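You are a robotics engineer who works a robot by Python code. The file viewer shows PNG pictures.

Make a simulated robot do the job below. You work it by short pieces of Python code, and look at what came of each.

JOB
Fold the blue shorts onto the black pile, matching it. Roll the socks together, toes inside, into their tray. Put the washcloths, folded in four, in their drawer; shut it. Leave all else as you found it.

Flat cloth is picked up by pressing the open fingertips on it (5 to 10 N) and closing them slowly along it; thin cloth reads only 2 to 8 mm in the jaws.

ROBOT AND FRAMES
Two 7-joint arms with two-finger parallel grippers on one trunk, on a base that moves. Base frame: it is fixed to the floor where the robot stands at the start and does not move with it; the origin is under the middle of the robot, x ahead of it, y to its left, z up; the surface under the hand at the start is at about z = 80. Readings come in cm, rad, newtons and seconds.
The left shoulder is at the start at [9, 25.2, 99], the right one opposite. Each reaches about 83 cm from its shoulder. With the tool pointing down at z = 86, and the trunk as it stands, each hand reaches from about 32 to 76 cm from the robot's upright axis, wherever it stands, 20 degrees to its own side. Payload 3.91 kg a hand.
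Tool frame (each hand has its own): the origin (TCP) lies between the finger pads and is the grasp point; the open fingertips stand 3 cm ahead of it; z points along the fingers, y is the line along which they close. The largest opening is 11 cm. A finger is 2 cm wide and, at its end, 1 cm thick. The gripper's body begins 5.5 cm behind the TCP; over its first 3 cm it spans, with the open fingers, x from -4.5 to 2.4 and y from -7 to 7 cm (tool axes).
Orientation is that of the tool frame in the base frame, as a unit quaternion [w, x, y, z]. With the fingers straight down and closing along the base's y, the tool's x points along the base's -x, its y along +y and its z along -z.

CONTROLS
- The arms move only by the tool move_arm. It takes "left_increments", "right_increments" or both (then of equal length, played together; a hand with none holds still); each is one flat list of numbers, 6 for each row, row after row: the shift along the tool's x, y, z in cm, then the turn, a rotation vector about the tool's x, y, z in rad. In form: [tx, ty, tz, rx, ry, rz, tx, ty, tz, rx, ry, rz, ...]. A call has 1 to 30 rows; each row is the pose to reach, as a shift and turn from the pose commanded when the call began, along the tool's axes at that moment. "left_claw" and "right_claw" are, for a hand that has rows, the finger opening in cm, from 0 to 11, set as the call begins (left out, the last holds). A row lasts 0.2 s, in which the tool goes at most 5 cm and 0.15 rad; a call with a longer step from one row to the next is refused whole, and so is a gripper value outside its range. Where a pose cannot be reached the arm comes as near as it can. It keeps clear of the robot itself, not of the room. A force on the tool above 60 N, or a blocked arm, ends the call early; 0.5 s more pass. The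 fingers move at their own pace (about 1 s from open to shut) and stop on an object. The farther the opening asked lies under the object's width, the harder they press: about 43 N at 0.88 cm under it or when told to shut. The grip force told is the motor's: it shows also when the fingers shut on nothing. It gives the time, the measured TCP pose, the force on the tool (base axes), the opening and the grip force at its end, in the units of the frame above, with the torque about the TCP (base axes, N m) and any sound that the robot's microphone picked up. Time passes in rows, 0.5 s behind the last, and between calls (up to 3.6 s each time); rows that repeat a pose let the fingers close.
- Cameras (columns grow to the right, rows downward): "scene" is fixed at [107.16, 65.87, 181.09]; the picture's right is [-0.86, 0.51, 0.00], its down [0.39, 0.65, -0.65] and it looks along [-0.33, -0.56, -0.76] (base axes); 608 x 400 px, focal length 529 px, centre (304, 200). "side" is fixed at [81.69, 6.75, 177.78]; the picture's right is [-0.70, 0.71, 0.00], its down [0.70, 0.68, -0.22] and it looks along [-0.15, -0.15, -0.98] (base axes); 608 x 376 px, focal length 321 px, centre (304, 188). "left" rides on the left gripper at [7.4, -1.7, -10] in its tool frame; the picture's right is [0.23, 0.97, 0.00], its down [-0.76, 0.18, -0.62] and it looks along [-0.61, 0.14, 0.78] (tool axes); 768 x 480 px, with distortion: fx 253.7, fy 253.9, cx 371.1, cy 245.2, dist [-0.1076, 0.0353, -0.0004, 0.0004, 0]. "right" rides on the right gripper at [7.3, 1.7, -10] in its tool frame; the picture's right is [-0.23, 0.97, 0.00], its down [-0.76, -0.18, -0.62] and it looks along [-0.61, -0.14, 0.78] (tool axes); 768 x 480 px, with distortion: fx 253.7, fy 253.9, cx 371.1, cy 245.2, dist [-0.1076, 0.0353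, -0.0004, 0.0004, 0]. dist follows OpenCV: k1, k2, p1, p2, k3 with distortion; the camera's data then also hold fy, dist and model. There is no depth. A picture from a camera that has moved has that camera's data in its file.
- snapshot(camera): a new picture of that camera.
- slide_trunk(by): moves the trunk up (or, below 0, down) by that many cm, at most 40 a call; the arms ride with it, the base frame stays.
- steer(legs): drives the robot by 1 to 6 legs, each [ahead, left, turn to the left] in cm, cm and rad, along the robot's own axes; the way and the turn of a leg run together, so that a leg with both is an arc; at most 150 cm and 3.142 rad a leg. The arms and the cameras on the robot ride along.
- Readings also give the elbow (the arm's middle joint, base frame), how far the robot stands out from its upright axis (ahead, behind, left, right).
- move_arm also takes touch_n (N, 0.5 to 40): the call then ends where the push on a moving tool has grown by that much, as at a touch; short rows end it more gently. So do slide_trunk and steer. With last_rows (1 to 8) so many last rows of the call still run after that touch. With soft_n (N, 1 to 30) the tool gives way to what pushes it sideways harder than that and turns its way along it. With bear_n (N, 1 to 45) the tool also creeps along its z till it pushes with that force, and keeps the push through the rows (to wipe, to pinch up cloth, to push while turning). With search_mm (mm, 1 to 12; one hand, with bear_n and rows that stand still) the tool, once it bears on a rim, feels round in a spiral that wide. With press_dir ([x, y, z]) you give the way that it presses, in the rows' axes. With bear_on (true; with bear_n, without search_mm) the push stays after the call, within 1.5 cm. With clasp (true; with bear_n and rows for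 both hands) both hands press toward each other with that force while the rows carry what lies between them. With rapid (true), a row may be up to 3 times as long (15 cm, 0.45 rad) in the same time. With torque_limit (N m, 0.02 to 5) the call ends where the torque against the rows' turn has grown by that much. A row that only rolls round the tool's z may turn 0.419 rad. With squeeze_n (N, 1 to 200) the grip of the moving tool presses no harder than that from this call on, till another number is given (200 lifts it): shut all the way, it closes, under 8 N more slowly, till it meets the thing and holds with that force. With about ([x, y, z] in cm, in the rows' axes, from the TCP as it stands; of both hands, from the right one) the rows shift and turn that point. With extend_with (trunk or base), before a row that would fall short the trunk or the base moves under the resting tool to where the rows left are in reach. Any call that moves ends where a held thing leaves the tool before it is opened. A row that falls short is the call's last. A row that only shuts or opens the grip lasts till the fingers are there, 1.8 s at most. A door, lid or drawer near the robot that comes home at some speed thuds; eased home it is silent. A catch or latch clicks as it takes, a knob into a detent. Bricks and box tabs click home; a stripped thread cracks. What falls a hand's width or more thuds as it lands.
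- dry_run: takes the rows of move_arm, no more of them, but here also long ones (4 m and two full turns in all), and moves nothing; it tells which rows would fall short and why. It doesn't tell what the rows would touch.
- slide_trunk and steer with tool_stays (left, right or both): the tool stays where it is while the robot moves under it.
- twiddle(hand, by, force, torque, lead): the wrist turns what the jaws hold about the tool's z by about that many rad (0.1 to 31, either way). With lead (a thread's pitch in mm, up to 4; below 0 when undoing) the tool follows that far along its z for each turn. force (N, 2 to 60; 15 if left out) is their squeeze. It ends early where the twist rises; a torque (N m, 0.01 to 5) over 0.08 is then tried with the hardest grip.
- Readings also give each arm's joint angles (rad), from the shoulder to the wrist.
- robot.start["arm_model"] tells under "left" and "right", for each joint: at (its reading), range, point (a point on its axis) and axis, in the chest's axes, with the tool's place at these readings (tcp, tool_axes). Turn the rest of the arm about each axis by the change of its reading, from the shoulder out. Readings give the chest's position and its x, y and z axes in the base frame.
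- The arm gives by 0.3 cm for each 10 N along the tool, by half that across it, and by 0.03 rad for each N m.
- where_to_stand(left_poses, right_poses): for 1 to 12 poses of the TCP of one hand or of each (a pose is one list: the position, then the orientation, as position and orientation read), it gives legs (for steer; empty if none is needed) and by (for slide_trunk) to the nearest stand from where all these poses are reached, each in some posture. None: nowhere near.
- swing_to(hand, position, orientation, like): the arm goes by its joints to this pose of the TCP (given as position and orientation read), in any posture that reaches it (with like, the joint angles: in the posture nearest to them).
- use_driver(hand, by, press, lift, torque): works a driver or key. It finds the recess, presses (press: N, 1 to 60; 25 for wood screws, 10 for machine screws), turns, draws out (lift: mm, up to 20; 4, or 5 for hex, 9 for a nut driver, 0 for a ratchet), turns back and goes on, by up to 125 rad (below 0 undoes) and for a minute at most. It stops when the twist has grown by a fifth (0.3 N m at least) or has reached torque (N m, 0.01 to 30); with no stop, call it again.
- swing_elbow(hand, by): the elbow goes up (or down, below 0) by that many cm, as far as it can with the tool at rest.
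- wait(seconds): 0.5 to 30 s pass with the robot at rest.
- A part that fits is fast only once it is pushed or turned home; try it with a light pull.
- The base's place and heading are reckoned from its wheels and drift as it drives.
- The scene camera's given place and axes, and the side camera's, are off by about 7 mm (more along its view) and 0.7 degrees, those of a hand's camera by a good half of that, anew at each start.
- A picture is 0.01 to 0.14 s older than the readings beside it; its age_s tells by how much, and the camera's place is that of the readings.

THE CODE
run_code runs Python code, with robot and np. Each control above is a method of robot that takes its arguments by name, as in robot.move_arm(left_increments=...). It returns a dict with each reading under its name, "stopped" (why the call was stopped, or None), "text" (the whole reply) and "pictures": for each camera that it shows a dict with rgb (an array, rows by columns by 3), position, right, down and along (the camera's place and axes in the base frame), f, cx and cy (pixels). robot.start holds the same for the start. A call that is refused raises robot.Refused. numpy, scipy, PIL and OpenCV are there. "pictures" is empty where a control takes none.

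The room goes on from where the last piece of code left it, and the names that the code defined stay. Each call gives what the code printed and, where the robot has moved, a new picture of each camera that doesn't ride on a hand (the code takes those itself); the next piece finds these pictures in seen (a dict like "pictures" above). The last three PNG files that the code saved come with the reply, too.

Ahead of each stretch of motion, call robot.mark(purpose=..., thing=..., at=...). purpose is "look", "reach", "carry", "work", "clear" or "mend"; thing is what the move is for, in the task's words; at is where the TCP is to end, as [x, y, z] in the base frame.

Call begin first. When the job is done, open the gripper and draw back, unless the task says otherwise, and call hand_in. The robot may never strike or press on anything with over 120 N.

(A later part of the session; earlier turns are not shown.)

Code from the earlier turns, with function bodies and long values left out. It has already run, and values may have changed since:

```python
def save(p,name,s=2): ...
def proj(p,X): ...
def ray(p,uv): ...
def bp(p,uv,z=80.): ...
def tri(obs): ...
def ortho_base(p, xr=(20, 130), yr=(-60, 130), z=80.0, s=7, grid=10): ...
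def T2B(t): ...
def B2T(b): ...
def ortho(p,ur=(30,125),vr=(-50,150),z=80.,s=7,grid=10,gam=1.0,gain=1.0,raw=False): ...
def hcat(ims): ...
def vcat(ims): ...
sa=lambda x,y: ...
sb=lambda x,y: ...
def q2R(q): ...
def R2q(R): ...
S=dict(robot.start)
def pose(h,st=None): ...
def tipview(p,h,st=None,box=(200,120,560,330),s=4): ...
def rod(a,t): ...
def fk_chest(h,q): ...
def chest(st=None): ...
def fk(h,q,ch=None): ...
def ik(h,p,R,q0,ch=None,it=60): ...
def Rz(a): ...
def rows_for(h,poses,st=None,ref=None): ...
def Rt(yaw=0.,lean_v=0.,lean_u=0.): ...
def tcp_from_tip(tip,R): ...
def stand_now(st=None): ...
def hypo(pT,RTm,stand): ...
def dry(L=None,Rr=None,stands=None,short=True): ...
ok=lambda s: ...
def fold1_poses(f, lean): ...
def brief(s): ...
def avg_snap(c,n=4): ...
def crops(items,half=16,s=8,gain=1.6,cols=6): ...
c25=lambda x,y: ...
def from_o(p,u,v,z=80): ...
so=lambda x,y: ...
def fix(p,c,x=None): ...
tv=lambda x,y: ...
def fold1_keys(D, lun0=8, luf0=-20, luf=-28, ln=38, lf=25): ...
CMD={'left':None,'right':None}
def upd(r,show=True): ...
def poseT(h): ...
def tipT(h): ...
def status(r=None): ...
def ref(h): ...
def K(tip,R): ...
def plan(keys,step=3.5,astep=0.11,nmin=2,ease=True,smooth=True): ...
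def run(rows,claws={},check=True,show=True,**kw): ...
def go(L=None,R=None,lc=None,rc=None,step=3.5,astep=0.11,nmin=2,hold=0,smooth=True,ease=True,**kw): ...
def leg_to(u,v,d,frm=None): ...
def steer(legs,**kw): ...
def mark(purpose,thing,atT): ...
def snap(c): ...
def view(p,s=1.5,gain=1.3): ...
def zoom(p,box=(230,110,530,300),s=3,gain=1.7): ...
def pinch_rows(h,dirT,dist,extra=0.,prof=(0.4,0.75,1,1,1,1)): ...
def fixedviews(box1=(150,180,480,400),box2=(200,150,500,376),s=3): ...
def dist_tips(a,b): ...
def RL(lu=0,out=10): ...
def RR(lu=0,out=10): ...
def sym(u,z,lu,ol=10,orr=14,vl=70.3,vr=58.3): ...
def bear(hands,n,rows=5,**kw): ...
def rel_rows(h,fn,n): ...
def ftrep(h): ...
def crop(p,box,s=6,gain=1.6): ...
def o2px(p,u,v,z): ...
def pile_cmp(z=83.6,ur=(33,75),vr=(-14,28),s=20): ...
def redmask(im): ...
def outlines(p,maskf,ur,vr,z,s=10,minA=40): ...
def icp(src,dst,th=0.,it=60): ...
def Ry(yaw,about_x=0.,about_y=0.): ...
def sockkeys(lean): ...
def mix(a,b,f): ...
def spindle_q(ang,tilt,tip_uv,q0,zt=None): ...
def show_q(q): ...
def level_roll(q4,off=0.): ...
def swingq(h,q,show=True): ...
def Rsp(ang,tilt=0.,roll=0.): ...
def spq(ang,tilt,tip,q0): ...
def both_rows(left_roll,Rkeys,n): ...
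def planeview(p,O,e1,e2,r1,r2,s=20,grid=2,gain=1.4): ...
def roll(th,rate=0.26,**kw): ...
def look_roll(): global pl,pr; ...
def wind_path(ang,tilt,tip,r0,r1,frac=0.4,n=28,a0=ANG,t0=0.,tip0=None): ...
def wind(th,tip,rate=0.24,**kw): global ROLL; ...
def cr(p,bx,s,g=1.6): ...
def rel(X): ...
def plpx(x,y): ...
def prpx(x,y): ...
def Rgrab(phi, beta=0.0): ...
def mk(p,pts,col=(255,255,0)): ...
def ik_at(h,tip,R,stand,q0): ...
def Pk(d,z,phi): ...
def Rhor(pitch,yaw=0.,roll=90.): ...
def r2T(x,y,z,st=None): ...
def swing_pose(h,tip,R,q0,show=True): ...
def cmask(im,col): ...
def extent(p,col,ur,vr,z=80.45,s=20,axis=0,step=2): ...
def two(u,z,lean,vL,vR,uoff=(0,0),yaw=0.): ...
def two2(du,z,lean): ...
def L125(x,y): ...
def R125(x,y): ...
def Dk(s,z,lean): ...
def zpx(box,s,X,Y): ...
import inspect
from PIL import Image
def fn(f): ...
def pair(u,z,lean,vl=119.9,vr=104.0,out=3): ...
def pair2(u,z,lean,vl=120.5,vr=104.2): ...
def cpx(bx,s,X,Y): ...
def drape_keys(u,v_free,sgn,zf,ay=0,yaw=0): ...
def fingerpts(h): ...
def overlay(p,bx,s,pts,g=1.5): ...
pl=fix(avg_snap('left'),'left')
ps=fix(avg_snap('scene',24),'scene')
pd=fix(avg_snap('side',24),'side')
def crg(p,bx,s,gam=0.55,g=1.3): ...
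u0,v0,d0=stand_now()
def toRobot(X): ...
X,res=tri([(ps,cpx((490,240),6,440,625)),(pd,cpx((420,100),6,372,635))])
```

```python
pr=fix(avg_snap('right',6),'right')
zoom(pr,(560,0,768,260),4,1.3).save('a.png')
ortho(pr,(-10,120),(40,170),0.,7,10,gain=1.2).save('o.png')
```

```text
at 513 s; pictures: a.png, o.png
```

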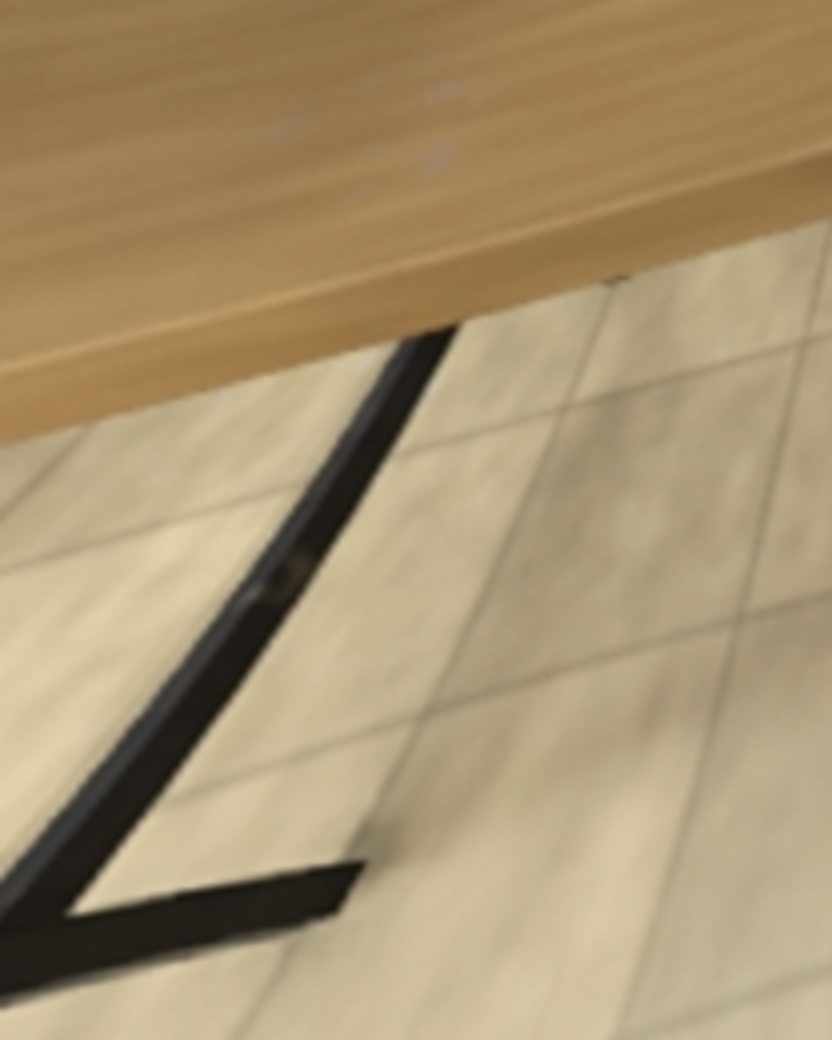

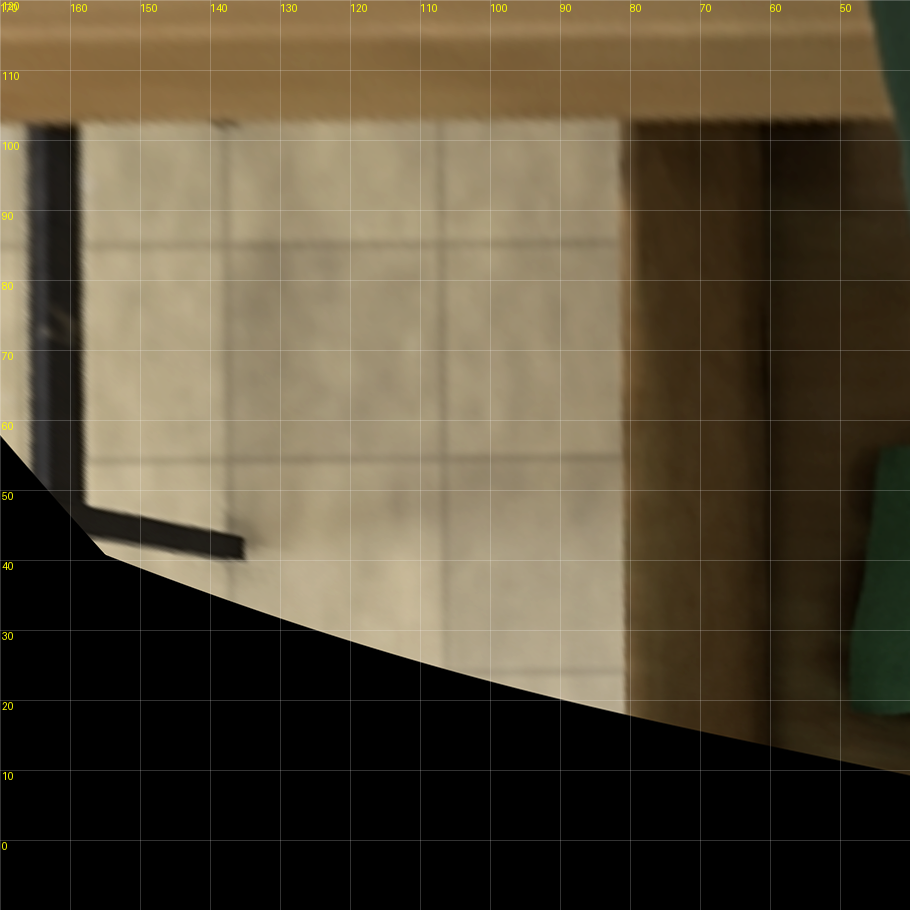

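```python
d0=stand_now()[2]
Lk=[K(r2T(56,15,93),Ry(-86+d0,-3,12)),K(r2T(65,8.5,91.5),Ry(-90+d0,-7,0))]
Rk=[K(r2T(55,-17,92),Ry(-42+d0,-4,0)),K(r2T(65,-8.5,91.5),Ry(-90+d0,-7,0))]
print(brief(dry(Lk,Rk)))
mark('reach','purple washcloth',(87,107,94))
r=go(L=Lk,R=Rk,lc=3.2,rc=3.3,step=3,astep=0.14,show=False)
r=steer([leg_to(-8,66,0),leg_to(22,98.5,0,frm=(-8,66,0))])
pl=fix(avg_snap('left'),'left'); pr=fix(avg_snap('right'),'right')
hcat([ortho(pl,(74,110),(84,118),80.3,20,2,gain=1.7),ortho(pr,(74,110),(80,104),80.5,20,2,gain=1.7)]).save('o.png')
print(extent(pl,'purple',(74,108),(94,116),80.3)); print(extent(pr,'purple',(74,108),(82,100),80.5))
```

```text
ok
t 522.8 stopped: None stand [21.1 97.6  1. ] chest z 100.77
  left tip [ 85.36 107.03  91.51] zdir [ 0.12  0.   -0.99] open 3.16 grip 0.0 F [-0.3 -0.   0.1] q [ 2.4   0.23 -1.47  1.11  1.58 -1.71 -0.69]
  right tip [85.61 89.99 91.52] zdir [ 0.12 -0.   -0.99] open 3.3 grip 0.0 F [ 0.3  0.  -0.1] q [ 2.4   0.24 -1.48  1.12 -1.54  1.7  -0.69]
[[ 95.    78.35 102.85  90.6   24.5 ]
 [ 97.    78.35 103.15  90.75  24.8 ]
 [ 99.    78.35 103.2   90.78  24.85]
 [101.    78.45 103.    90.72  24.55]
 [103.    78.55 102.8   90.68  24.25]
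 [105.    78.65 102.7   90.68  24.05]
 [107.    78.55 102.65  90.6   24.1 ]
 [109.    78.3  102.7   90.5   24.4 ]]
[[ 87.    81.75 102.6   92.18  20.85]
 [ 89.    77.95 102.6   90.28  24.65]
 [ 91.    78.25 102.7   90.48  24.45]
 [ 93.    78.5  103.    90.75  24.5 ]
 [ 95.    78.55 103.35  90.95  24.8 ]
 [ 97.    78.55 103.6   91.07  25.05]
 [ 99.    78.55  94.3   86.42  15.75]]
at 523 s; pictures: scene, side, o.png
```

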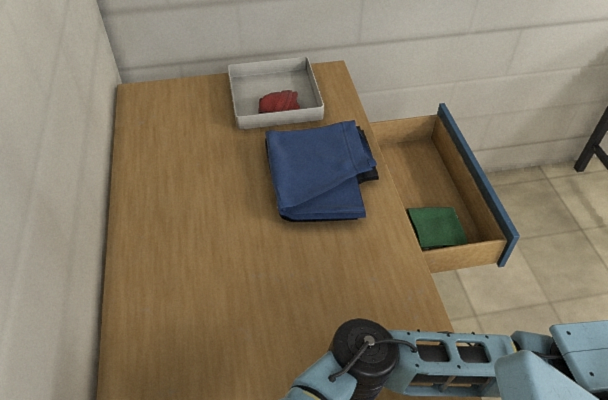

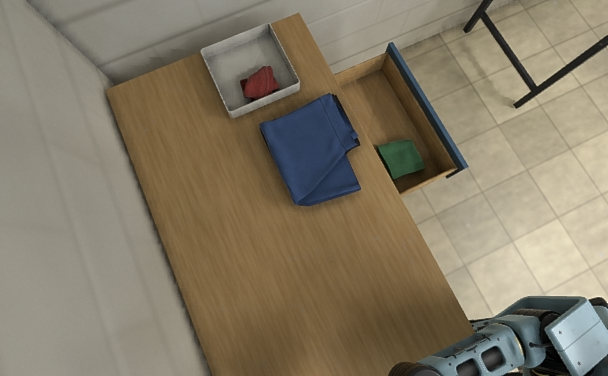

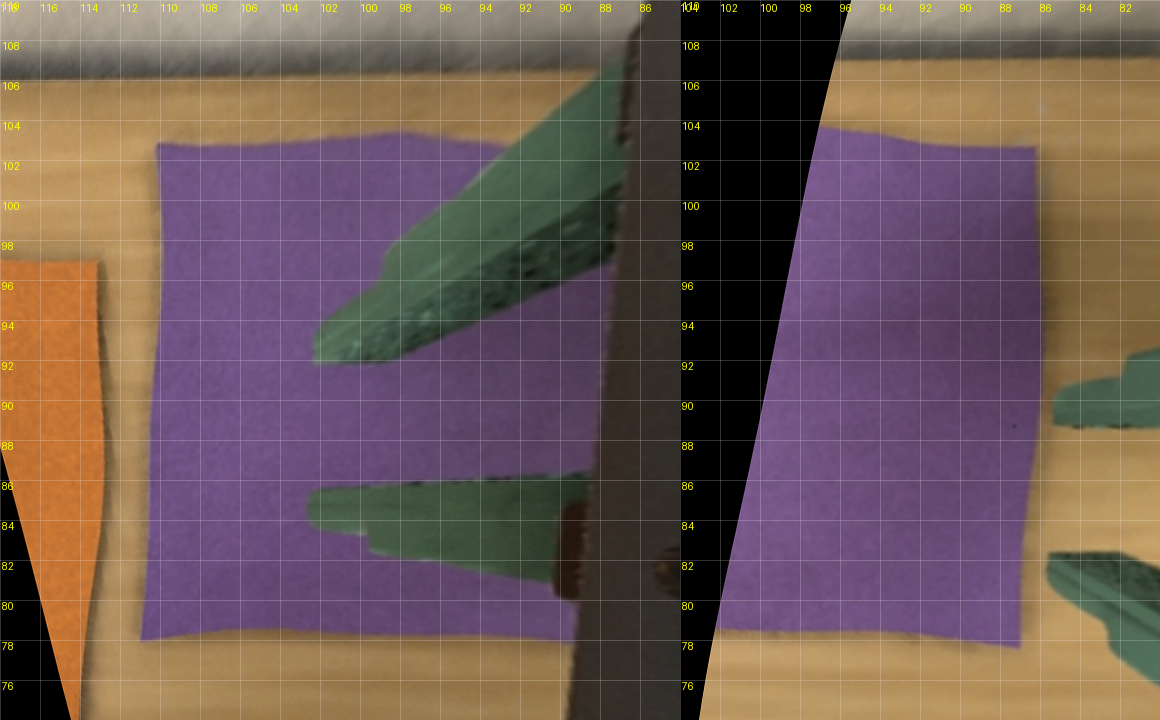

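```python
gl=np.array([90.6,106.5]); gr=np.array([90.45,89.8])
Lk=[K((89.6,106.6,84),Ry(-90,-3,2)),K((*gl,80.9),Ry(-90,0,2))]; Rk=[K((89.5,89.8,84.1),Ry(-90,-3,-2)),K((*gr,81.05),Ry(-90,0,-2))]
print(brief(dry(Lk+[K((*gl,80.1),Ry(-90,0,2))],Rk+[K((*gr,80.2),Ry(-90,0,-2))])))
mark('work','purple washcloth',(*gl,83.4))
r=go(L=Lk,R=Rk,step=2.2,show=False)
r=bear(['left','right'],7,7); ftrep('left'); ftrep('right')
r=robot.move_arm(left_increments=[0.]*60,right_increments=[0.]*60,left_claw=0.,right_claw=0.,bear_n=7,squeeze_n=10); CMD['left']=CMD['right']=None; upd(r)
assert 0.3<S['left_opening']<0.8 and 0.3<S['right_opening']<0.8
def pp(u,z,lean): return K((u,106.45,z),Ry(-90,-lean,1)),K((u,89.85,z+0.2),Ry(-90,-lean,-1))
ks=[pp(90.3,84,6),pp(89,89.5,16),pp(86.5,93.0,25),pp(83.5,93.0,30)]
r=go(L=[k[0] for k in ks],R=[k[1] for k in ks],step=2.0)
pl=snap('left'); pr=snap('right'); hcat([zoom(pl,(250,40,490,280),2.5,1.8),zoom(pr,(250,0,490,240),2.5,1.8)]).save('z.png')
```

```text
ok
t 526.5 stopped: None stand [21.1 97.6  1. ] chest z 100.77
  left tip [ 90.59 106.6   80.24] zdir [ 0.   -0.04 -1.  ] open 3.16 grip 0.1 F [0.5 0.4 7.2] q [ 2.22 -0.04 -1.48  0.49  1.52 -1.61 -1.06]
  right tip [90.5  89.84 80.53] zdir [ 0.01  0.03 -1.  ] open 3.3 grip 0.0 F [1.3 0.3 7.2] q [ 2.23  0.06 -1.52  0.63 -1.57  1.6  -0.98]
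  * left_mean force [-0.12, 0.43, 4.25]
  * right_mean force [1.11, -0.29, 4.67]
  * left joints allow a turn about the tool's z of [1.92, -4.014]
  * right joints allow a turn about the tool's z of [4.014, -1.92]
left tool F [ 0.1  0.5 -7.2] tool M [-0.071 -0.017 -0.018] y of contact (cm) 0.77
right tool F [ 0.5  1.3 -7.2] tool M [ 0.04  -0.067 -0.009] y of contact (cm) -1.11
t 530.7 stopped: None stand [21.1 97.6  1. ] chest z 100.77
  left tip [ 90.54 106.52  80.26] zdir [ 0.01 -0.04 -1.  ] open 0.53 grip 9.3 F [0.3 0.  6.9] q [ 2.22 -0.02 -1.47  0.51  1.52 -1.61 -1.05]
  right tip [90.47 89.89 80.58] zdir [ 0.    0.04 -1.  ] open 0.49 grip 11.2 F [1.1 0.1 7. ] q [ 2.23  0.06 -1.52  0.63 -1.56  1.61 -0.98]
  * left_mean force [0.35, -0.01, 6.89]
  * right_mean force [0.94, -0.28, 7.15]
  * left joints allow a turn about the tool's z of [1.92, -4.014]
  * right joints allow a turn about the tool's z of [4.014, -1.92]
t 533.4 stopped: None stand [21.1 97.6  1. ] chest z 100.97
  left tip [ 83.67 106.47  92.63] zdir [ 0.49 -0.02 -0.87] open 0.51 grip 8.1 F [-0.4  0.3 -0.1] q [ 2.37  0.41 -1.44  1.64  1.27 -1.55 -0.38]
  right tip [83.51 89.97 92.78] zdir [ 0.5   0.01 -0.87] open 0.48 grip 10.6 F [ 0.9  0.8 -0.2] q [ 2.44  0.44 -1.52  1.67 -1.83  1.52 -0.33]
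  * left joints allow a turn about the tool's z of [2.618, -3.665]
  * right joints allow a turn about the tool's z of [3.491, -2.618]
at 534 s; pictures: scene, side, z.png
```

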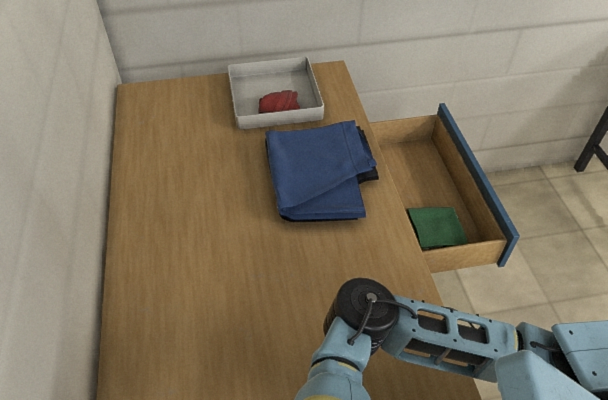

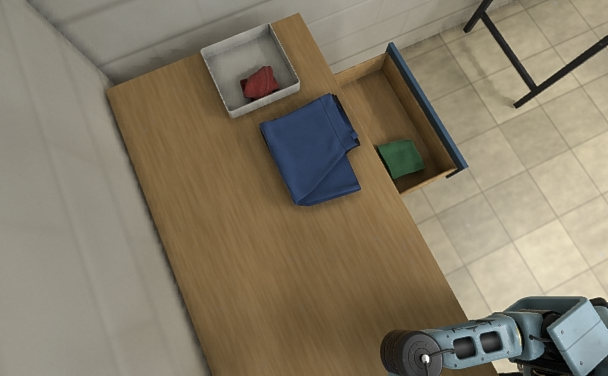

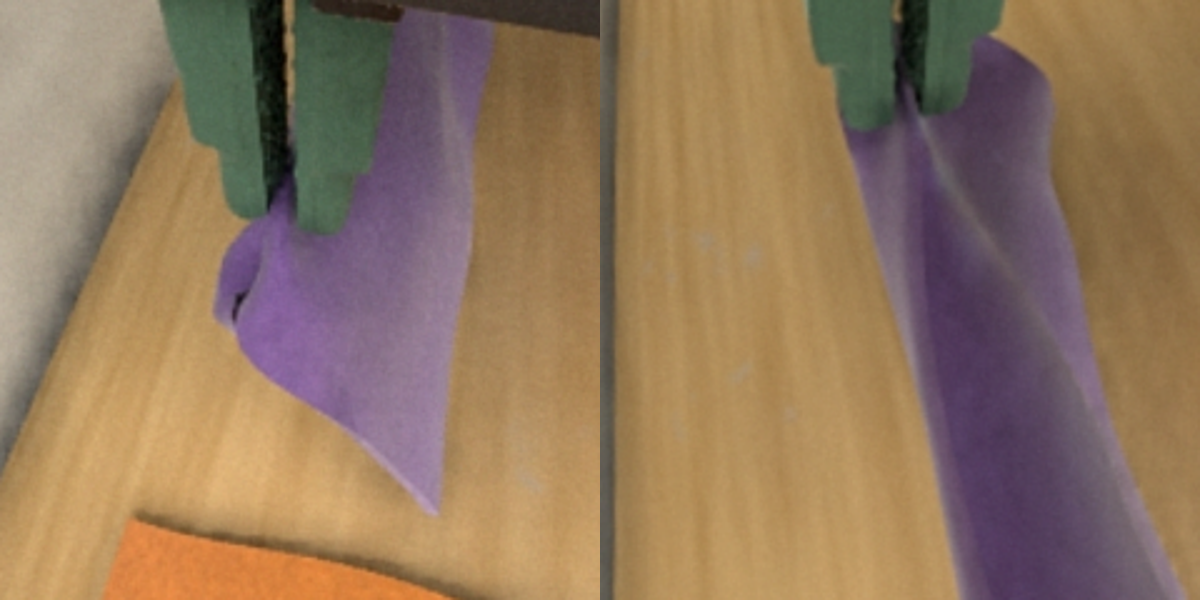

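```python
view(pl,1.0,1.6).save('l0.png')
def pp(u,z,lean): return K((u,106.55,z),Ry(-90,-lean,1)),K((u,89.75,z+0.2),Ry(-90,-lean,-1))
mark('work','purple washcloth',(70,106.5,84))
ks=[pp(81.6,90.8,33),pp(77.3,87.2,38),pp(73.8,83.8,43),pp(71.8,81.9,45)]
Lk=[k[0] for k in ks]; Rk=[k[1] for k in ks]
r=go(L=Lk,R=Rk,step=1.6)
pl=snap('left'); pr=snap('right'); hcat([zoom(pl,(290,80,490,280),3,1.8),zoom(pr,(290,0,530,240),2.5,1.8)]).save('z.png')
```

```text
t 536.8 stopped: None stand [21.1 97.6  1. ] chest z 100.97
  left tip [ 71.77 106.55  81.95] zdir [ 0.7  -0.02 -0.71] open 0.49 grip 7.5 F [-0.1  0.4  0. ] q [ 2.22  0.52 -1.67  2.3   0.76 -1.63  0.19]
  right tip [71.87 89.73 82.14] zdir [ 0.71  0.02 -0.71] open 0.48 grip 9.7 F [ 0.9  1.  -0.1] q [ 2.28  0.53 -1.73  2.32 -2.36  1.62  0.26]
  * left joints allow a turn about the tool's z of [3.665, -3.316]
  * right joints allow a turn about the tool's z of [3.316, -3.665]
at 537 s; pictures: scene, side, l0.png, z.png
```

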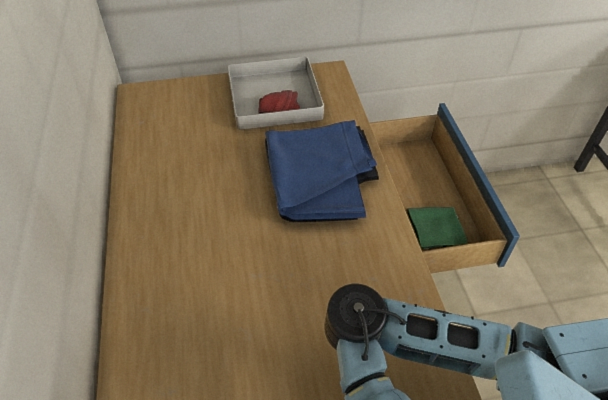

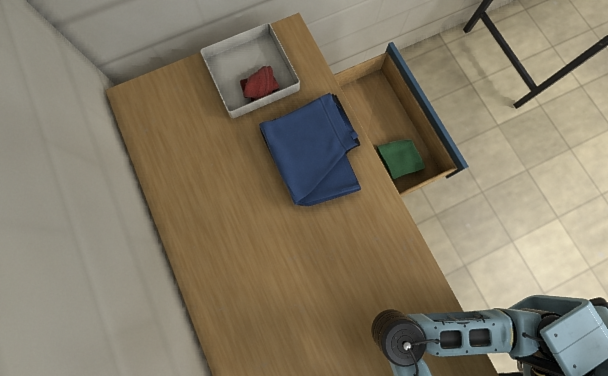

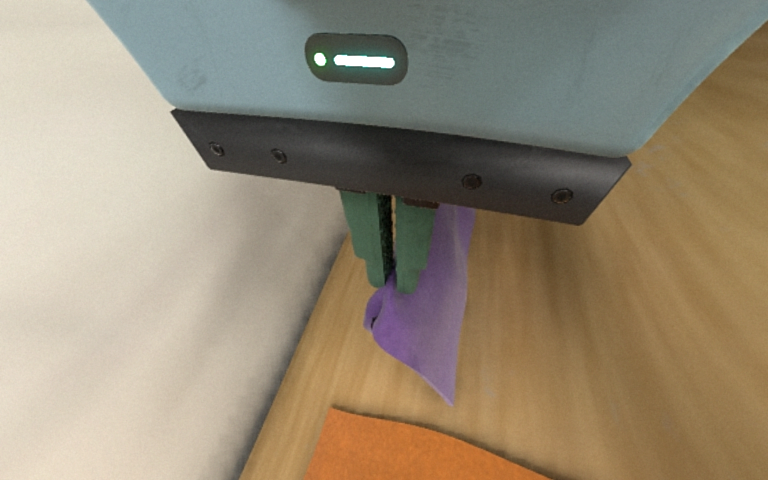

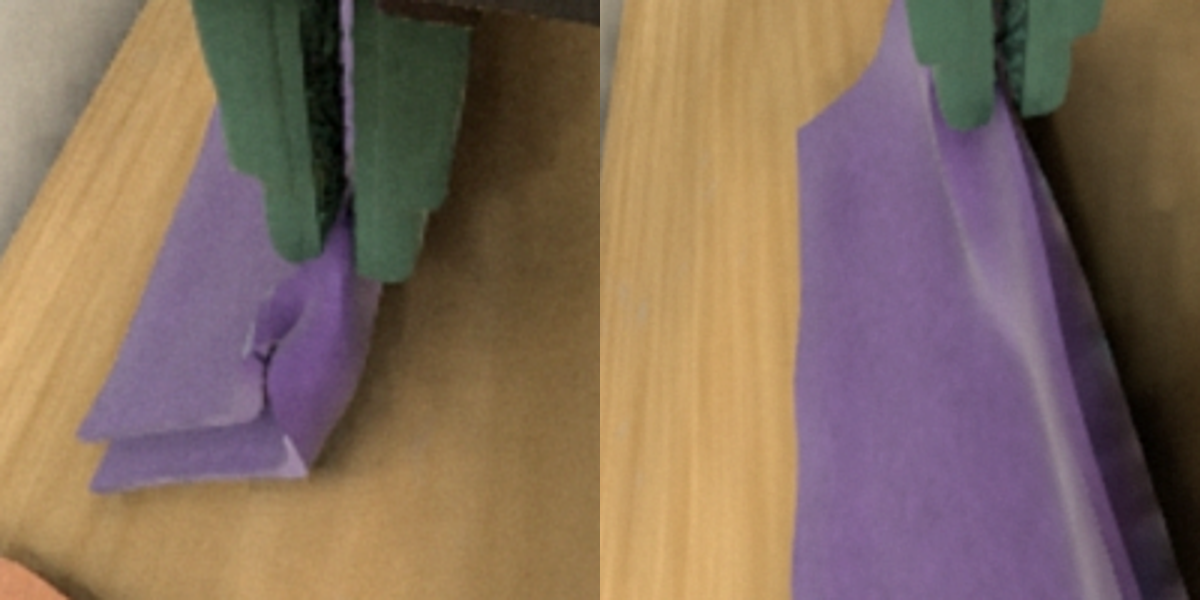

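```python
mark('clear','purple washcloth',(72,106.5,92))
k=pp(71.7,82.3,45)
r=go(L=[k[0]],R=[k[1]],lc=2.4,rc=2.4,nmin=4,squeeze_n=200,show=False)
ks=[pp(69.6,84.8,42),pp(71,89,26),pp(77,91.5,10)]
r=go(L=[k[0] for k in ks],R=[k[1] for k in ks],step=2.5,astep=0.13)
pl=fix(avg_snap('left'),'left'); pr=fix(avg_snap('right'),'right')
hcat([ortho(pl,(64,92),(88,116),80.6,24,2,gain=1.7),ortho(pr,(64,92),(80,102),80.8,24,2,gain=1.7)]).save('o.png'); zoom(pl,(270,60,490,290),4,1.8).save('l.png')
```

```text
t 540.5 stopped: None stand [21.1 97.6  1. ] chest z 100.79
  left tip [ 76.94 106.54  91.51] zdir [ 0.17 -0.01 -0.99] open 2.4 grip 0.1 F [-0.5  0.4  0.1] q [ 2.36  0.4  -1.38  1.6   1.57 -1.74 -0.39]
  right tip [77.02 89.69 91.73] zdir [ 0.18  0.02 -0.98] open 2.38 grip 0.1 F [ 0.5  0.3 -0.1] q [ 2.41  0.44 -1.44  1.63 -1.52  1.7  -0.35]
  * left joints allow a turn about the tool's z of [2.618, -3.316]
  * right joints allow a turn about the tool's z of [3.316, -2.618]
at 540 s; pictures: scene, side, o.png, l.png
```

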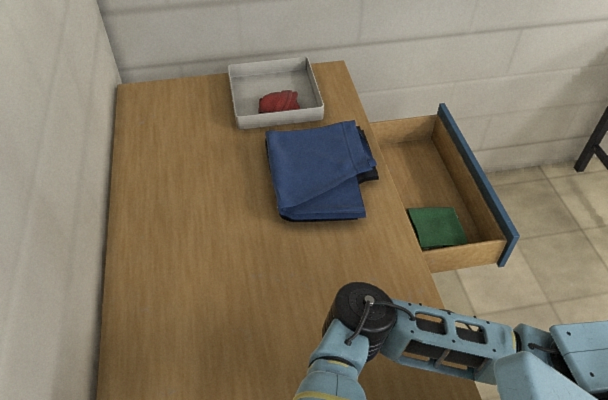

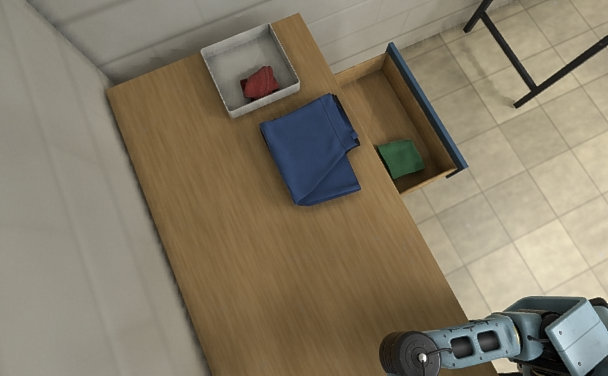

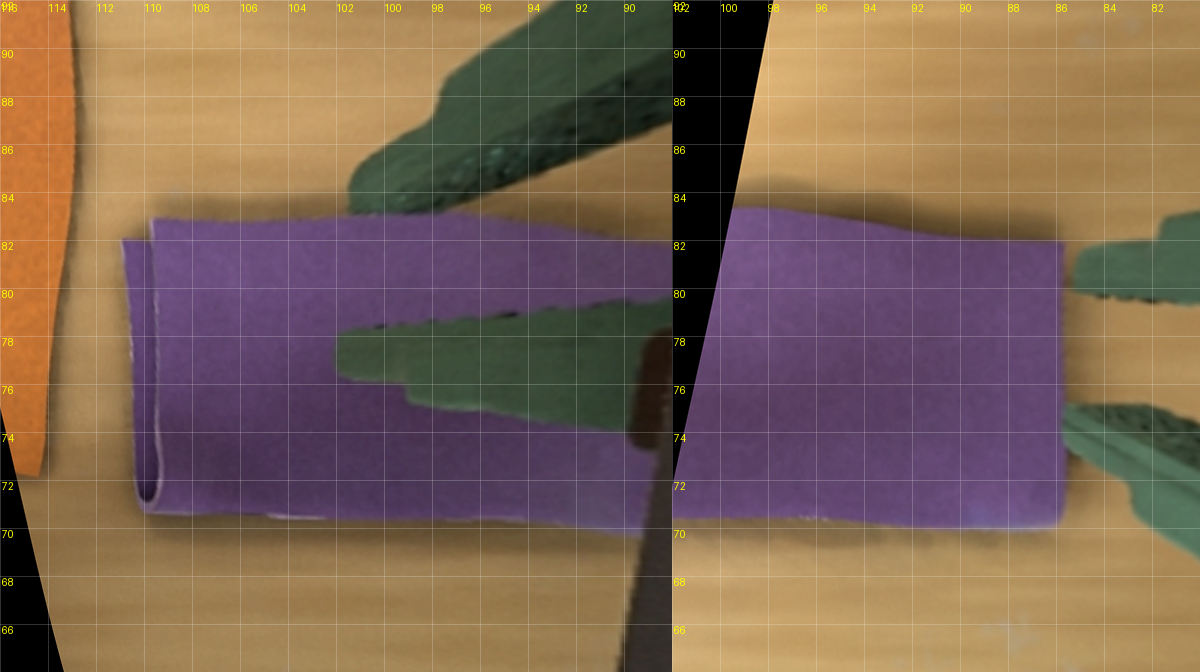

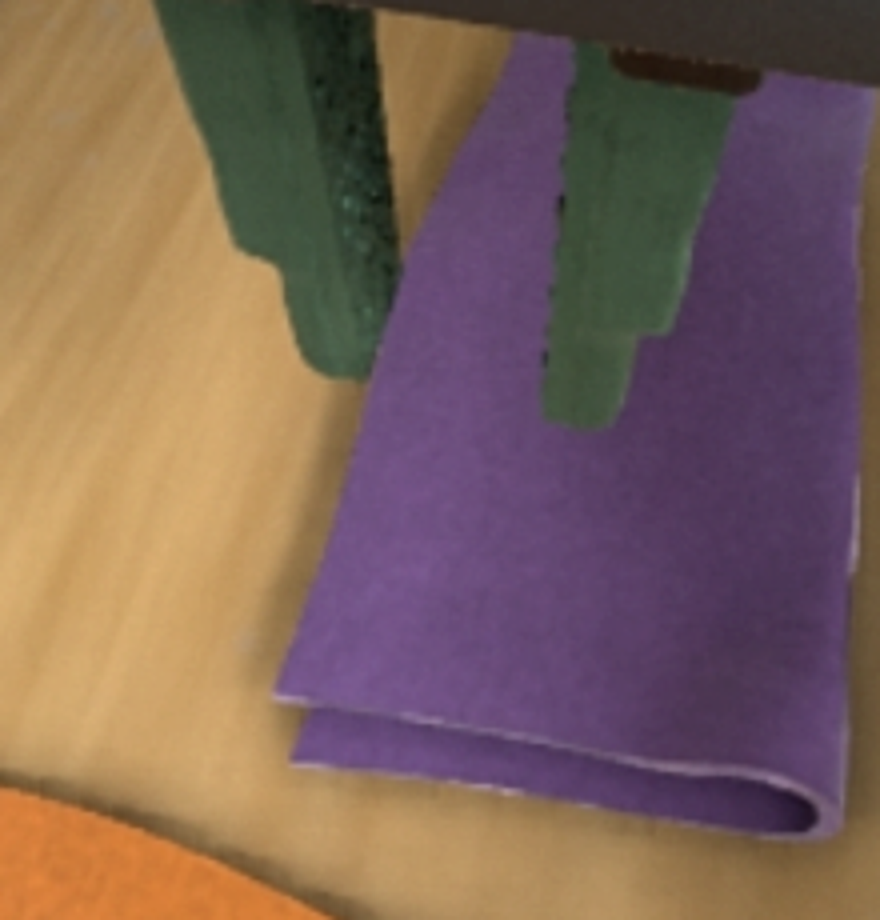

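```python
stN=(19.8,109.5,5.)
def viaStand(pT,R,st):
    u0,v0,d=st; w=Rz(-np.radians(d))@(np.array(pT,float)-[u0,v0,0]); return r2T(*w),Rz(np.radians(stand_now()[2]-d))@R
print(brief(dry([K((84.8,133.8,80.1),Ry(-90))],[K((84.8,117,80.2),Ry(-90,0,-6))],stands=stN)))
Lk=[K(*viaStand((81.5,133.8,91.5),Ry(-90,-7,0),stN))]; Rk=[K(*viaStand((81.5,117,91.5),Ry(-90,-7,-6),stN))]
mark('reach','orange washcloth',(81.5,133.8,94))
r=go(L=Lk,R=Rk,lc=3.2,rc=3.2,step=3,show=False)
r=steer([leg_to(*stN)])
pl=fix(avg_snap('left'),'left'); pr=fix(avg_snap('right'),'right')
hcat([ortho(pl,(68,104),(112,144),80.3,20,2,gain=1.7),ortho(pr,(68,104),(106,130),80.5,20,2,gain=1.7)]).save('o.png')
print(extent(pl,'orange',(68,102),(120,140),80.3)); print(extent(pr,'orange',(68,102),(112,126),80.5))
```

```text
ok
t 544.3 stopped: None stand [ 19.8 109.5   5.3] chest z 100.96
  left tip [ 81.41 133.82  91.45] zdir [ 0.12  0.   -0.99] open 3.2 grip 0.0 F [-0.3  0.3  0.2] q [ 2.35  0.5  -1.4   1.3   1.55 -1.75 -0.86]
  right tip [ 81.51 117.02  91.5 ] zdir [ 0.12  0.1  -0.99] open 3.18 grip 0.1 F [0.3 0.2 0.1] q [ 2.38  0.06 -1.44  1.07 -1.54  1.64 -0.48]
[[121.    73.05  97.65  85.35  24.6 ]
 [123.    73.05  97.85  85.45  24.8 ]
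 [125.    73.    98.05  85.52  25.05]
 [127.    73.05  98.15  85.6   25.1 ]
 [129.    73.2   97.95  85.58  24.75]
 [131.    73.35  97.75  85.55  24.4 ]
 [133.    73.35  97.6   85.48  24.25]
 [135.    73.25  97.65  85.45  24.4 ]
 [137.    73.    97.6   85.3   24.6 ]]
[[115.    73.75  97.25  85.5   23.5 ]
 [117.    72.6   97.2   84.9   24.6 ]
 [119.    72.8   97.35  85.07  24.55]
 [121.    73.05  97.6   85.32  24.55]
 [123.    73.1   97.95  85.52  24.85]
 [125.    73.05  98.2   85.62  25.15]]
at 544 s; pictures: scene, side, o.png
```

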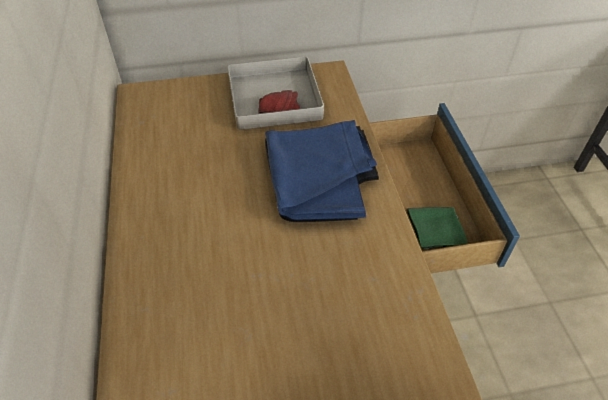

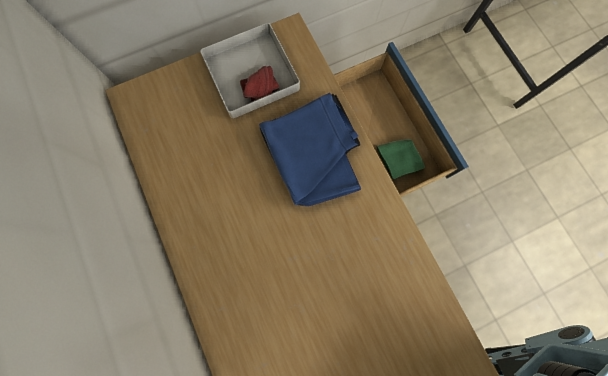

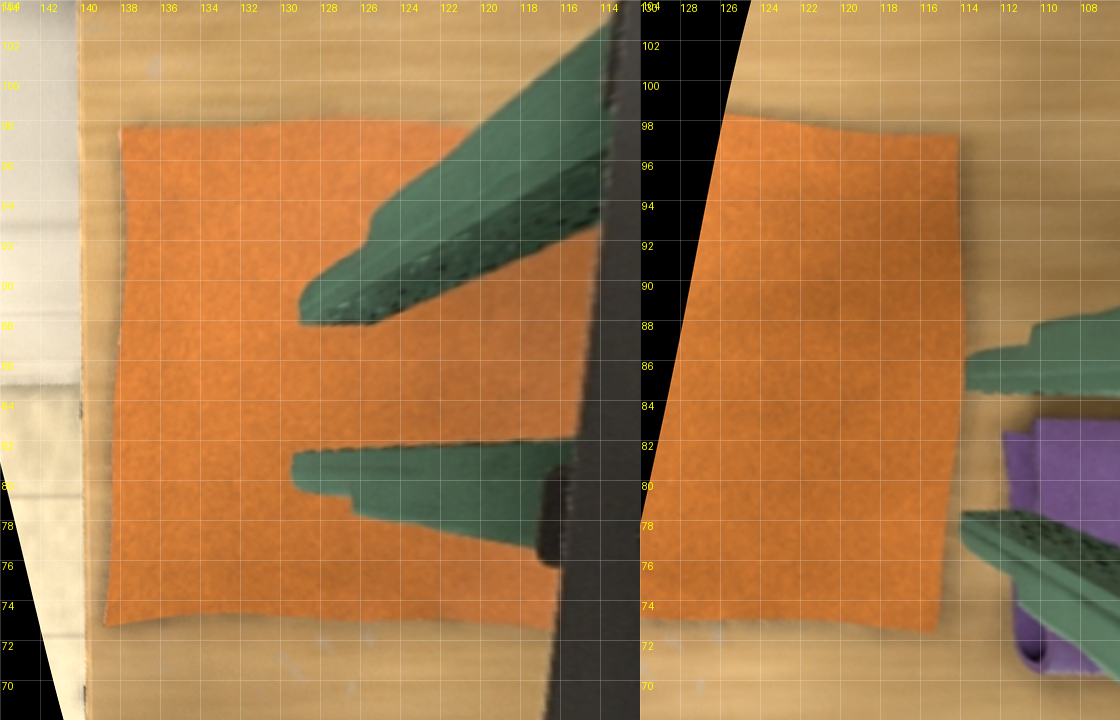

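```python
gl=np.array([85.4,134.4]); gr=np.array([85.0,117.7])
Lk=[K((84.7,134.3,84),Ry(-91,-2,0)),K((*gl,80.9),Ry(-91,0,0))]; Rk=[K((84.3,117.6,84.1),Ry(-91,-2,-4)),K((*gr,81.05),Ry(-91,0,-4))]
print(brief(dry(Lk+[K((*gl,80.1),Ry(-91,0,0))],Rk+[K((*gr,80.2),Ry(-91,0,-4))])))
mark('work','orange washcloth',(*gl,83.4))
r=go(L=Lk,R=Rk,step=2.2,show=False)
r=bear(['left','right'],7,7); ftrep('left'); ftrep('right')
r=robot.move_arm(left_increments=[0.]*60,right_increments=[0.]*60,left_claw=0.,right_claw=0.,bear_n=7,squeeze_n=10); CMD['left']=CMD['right']=None; upd(r)
assert 0.3<S['left_opening']<0.8 and 0.3<S['right_opening']<0.8
def po(u,z,lean,dv=0.): return K((u,134.45+dv,z),Ry(-90,-lean,0)),K((u,117.6+dv,z+0.2),Ry(-90,-lean,-3))
ks=[po(85.2,84,4),po(84.6,89.5,15,-0.2),po(83.5,92.8,25,-0.4),po(82.5,93.0,30,-0.5)]
r=go(L=[k[0] for k in ks],R=[k[1] for k in ks],step=2.0)
pl=snap('left'); pr=snap('right'); hcat([zoom(pl,(250,40,490,280),2.5,1.5),zoom(pr,(250,0,490,240),2.5,1.5)]).save('z.png')
```

```text
ok
t 547.9 stopped: None stand [ 19.8 109.5   5.3] chest z 100.97
  left tip [ 85.36 134.44  80.23] zdir [ 0. -0. -1.] open 3.2 grip 0.0 F [0.2 0.9 6.8] q [ 2.18  0.35 -1.44  0.96  1.48 -1.66 -1.07]
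  right tip [ 84.97 117.76  80.55] zdir [ 0.    0.07 -1.  ] open 3.18 grip 0.1 F [1.2 0.7 7.5] q [ 2.22 -0.12 -1.5   0.63 -1.56  1.57 -0.71]
  * left_mean force [0.22, 0.59, 3.8]
  * right_mean force [0.94, 0.22, 4.62]
  * left joints allow a turn about the tool's z of [1.92, -4.014]
  * right joints allow a turn about the tool's z of [3.665, -2.269]
left tool F [ 0.9  0.2 -6.8] tool M [-0.046 -0.036 -0.   ] y of contact (cm) 0.58
right tool F [ 1.2  1.3 -7.4] tool M [ 0.004 -0.076 -0.02 ] y of contact (cm) -0.57
t 552.1 stopped: None stand [ 19.7 109.5   5.3] chest z 100.96
  left tip [ 85.36 134.36  80.27] zdir [ 0.01 -0.   -1.  ] open 0.49 grip 10.8 F [-0.1 -0.8  6.3] q [ 2.17  0.35 -1.43  0.96  1.48 -1.66 -1.07]
  right tip [ 84.94 117.77  80.58] zdir [ 0.01  0.07 -1.  ] open 0.54 grip 7.9 F [1.2 0.2 7.4] q [ 2.22 -0.12 -1.5   0.64 -1.56  1.57 -0.7 ]
  * left_mean force [-0.63, -0.69, 6.98]
  * right_mean force [1.27, -0.35, 7.06]
  * left joints allow a turn about the tool's z of [1.92, -4.014]
  * right joints allow a turn about the tool's z of [3.665, -2.269]
t 554.5 stopped: None stand [ 19.7 109.5   5.3] chest z 101.07
  left tip [ 82.57 133.95  92.62] zdir [ 0.5  -0.   -0.87] open 0.48 grip 10.7 F [-0.2 -0.3 -0.2] q [ 2.29  0.66 -1.35  1.68  1.26 -1.52 -0.68]
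  right tip [ 82.63 117.16  92.87] zdir [ 0.49  0.05 -0.87] open 0.51 grip 6.9 F [ 0.9  1.6 -0.3] q [ 2.45  0.13 -1.56  1.39 -1.82  1.5  -0.22]
  * left joints allow a turn about the tool's z of [2.269, -4.014]
  * right joints allow a turn about the tool's z of [3.316, -2.793]
at 555 s; pictures: scene, side, z.png
```

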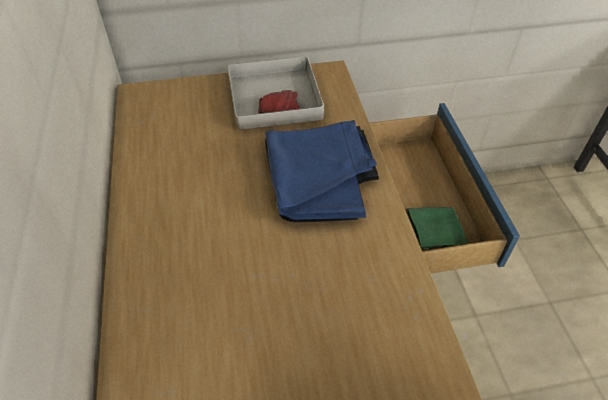

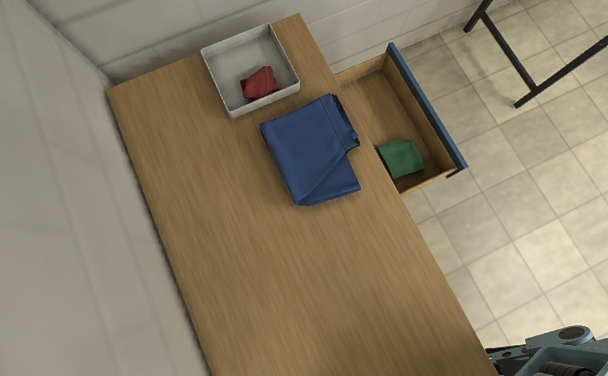

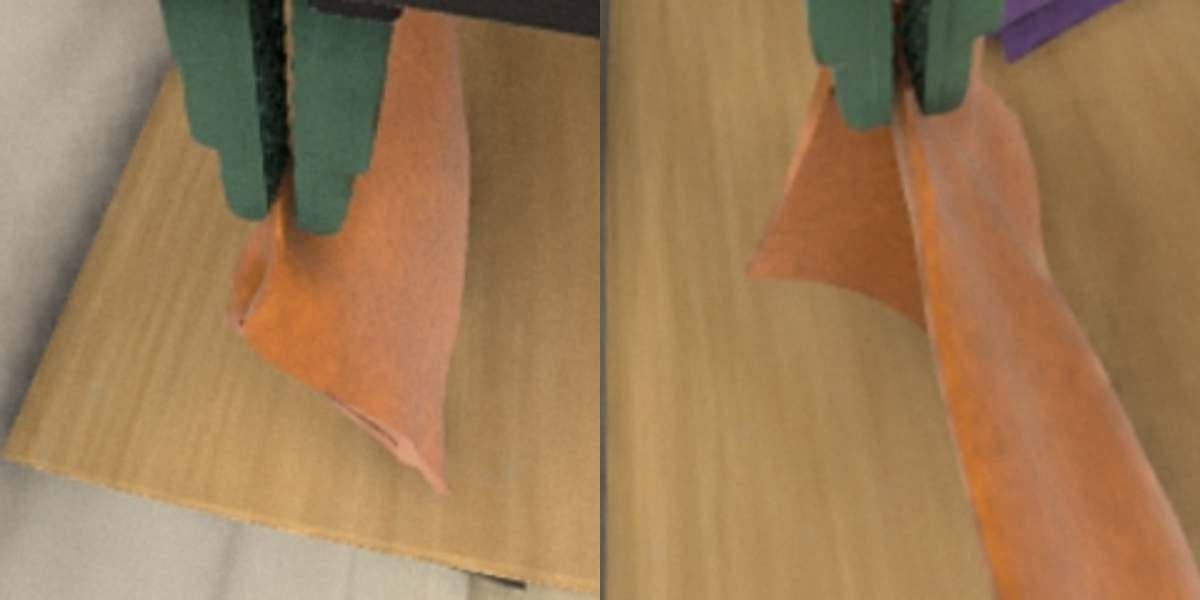

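```python
uv=zpx((250,0,490,240),2.5,150,275); d_=ray(pr,uv)[0]
for t_ in np.arange(18,28,1.5):
    X=B2T(pr['position']+t_*d_); print(t_,X.round(1),np.linalg.norm(X-tipT('right')).round(1))
pr=fix(avg_snap('right'),'right'); zoom(pr,(300,60,470,240),5,1.5).save('z.png')
```

```text
18.0 [ 88.7 119.4  91.1] 6.7
19.5 [ 89.6 119.1  89.9] 7.8
21.0 [ 90.5 118.7  88.8] 9.0
22.5 [ 91.4 118.4  87.6] 10.3
24.0 [ 92.3 118.   86.5] 11.6
25.5 [ 93.2 117.7  85.3] 13.0
27.0 [ 94.1 117.3  84.2] 14.4
at 556 s; pictures: z.png
```

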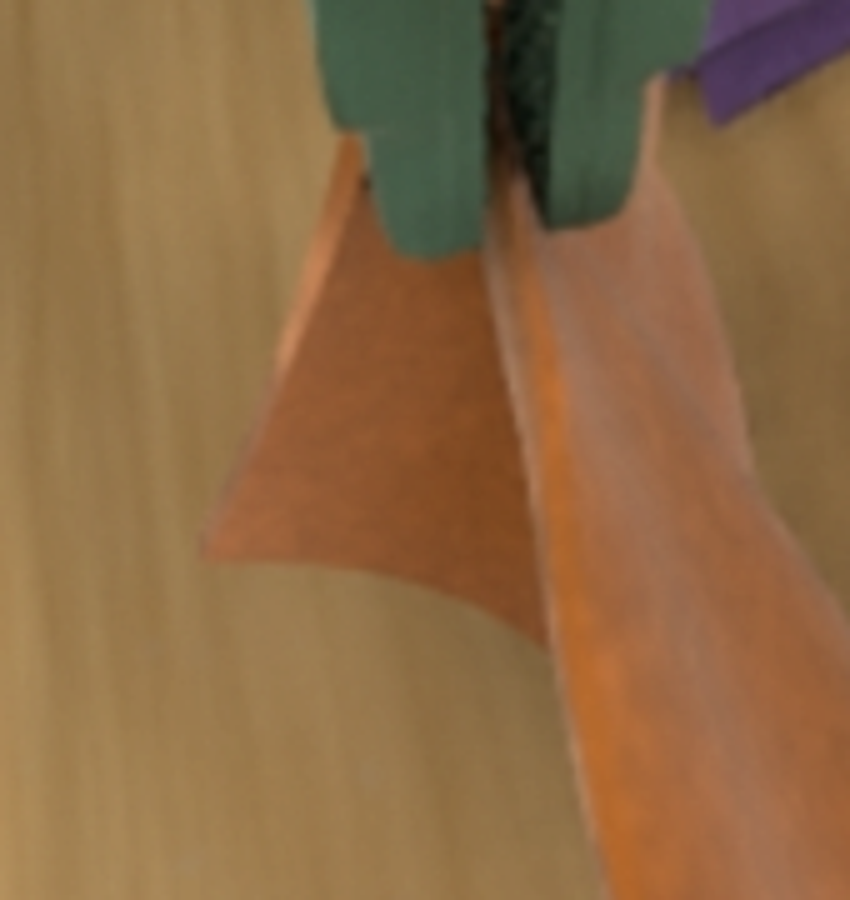

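```python
def po(u,z,lean,dv=-0.5): return K((u,134.35+dv,z),Ry(-90,-lean,0)),K((u,117.75+dv,z+0.2),Ry(-90,-lean,-2))
mark('work','orange washcloth',(69,134,84))
ks=[po(80.6,90.8,33),po(76.3,87.2,38),po(72.8,83.8,43),po(70.8,81.9,45)]
Lk=[k[0] for k in ks]; Rk=[k[1] for k in ks]
r=go(L=Lk,R=Rk,step=1.6)
pl=snap('left'); pr=snap('right'); hcat([zoom(pl,(290,80,490,280),3,1.5),zoom(pr,(290,20,530,260),2.5,1.5)]).save('z.png')
```

```text
t 559.2 stopped: None stand [ 19.7 109.5   5.3] chest z 100.82
  left tip [ 70.8  133.96  81.88] zdir [ 0.71 -0.   -0.71] open 0.48 grip 10.4 F [-0.2  0.5 -0.1] q [ 2.04  0.97 -1.47  2.38  0.72 -1.42 -0.21]
  right tip [ 70.78 117.26  82.1 ] zdir [ 0.71  0.03 -0.71] open 0.51 grip 6.4 F [ 0.7  0.9 -0.1] q [ 2.37  0.1  -1.78  1.99 -2.22  1.62  0.44]
  * left joints allow a turn about the tool's z of [3.316, -4.712]
  * right joints allow a turn about the tool's z of [2.967, -3.665]
at 559 s; pictures: scene, side, z.png
```

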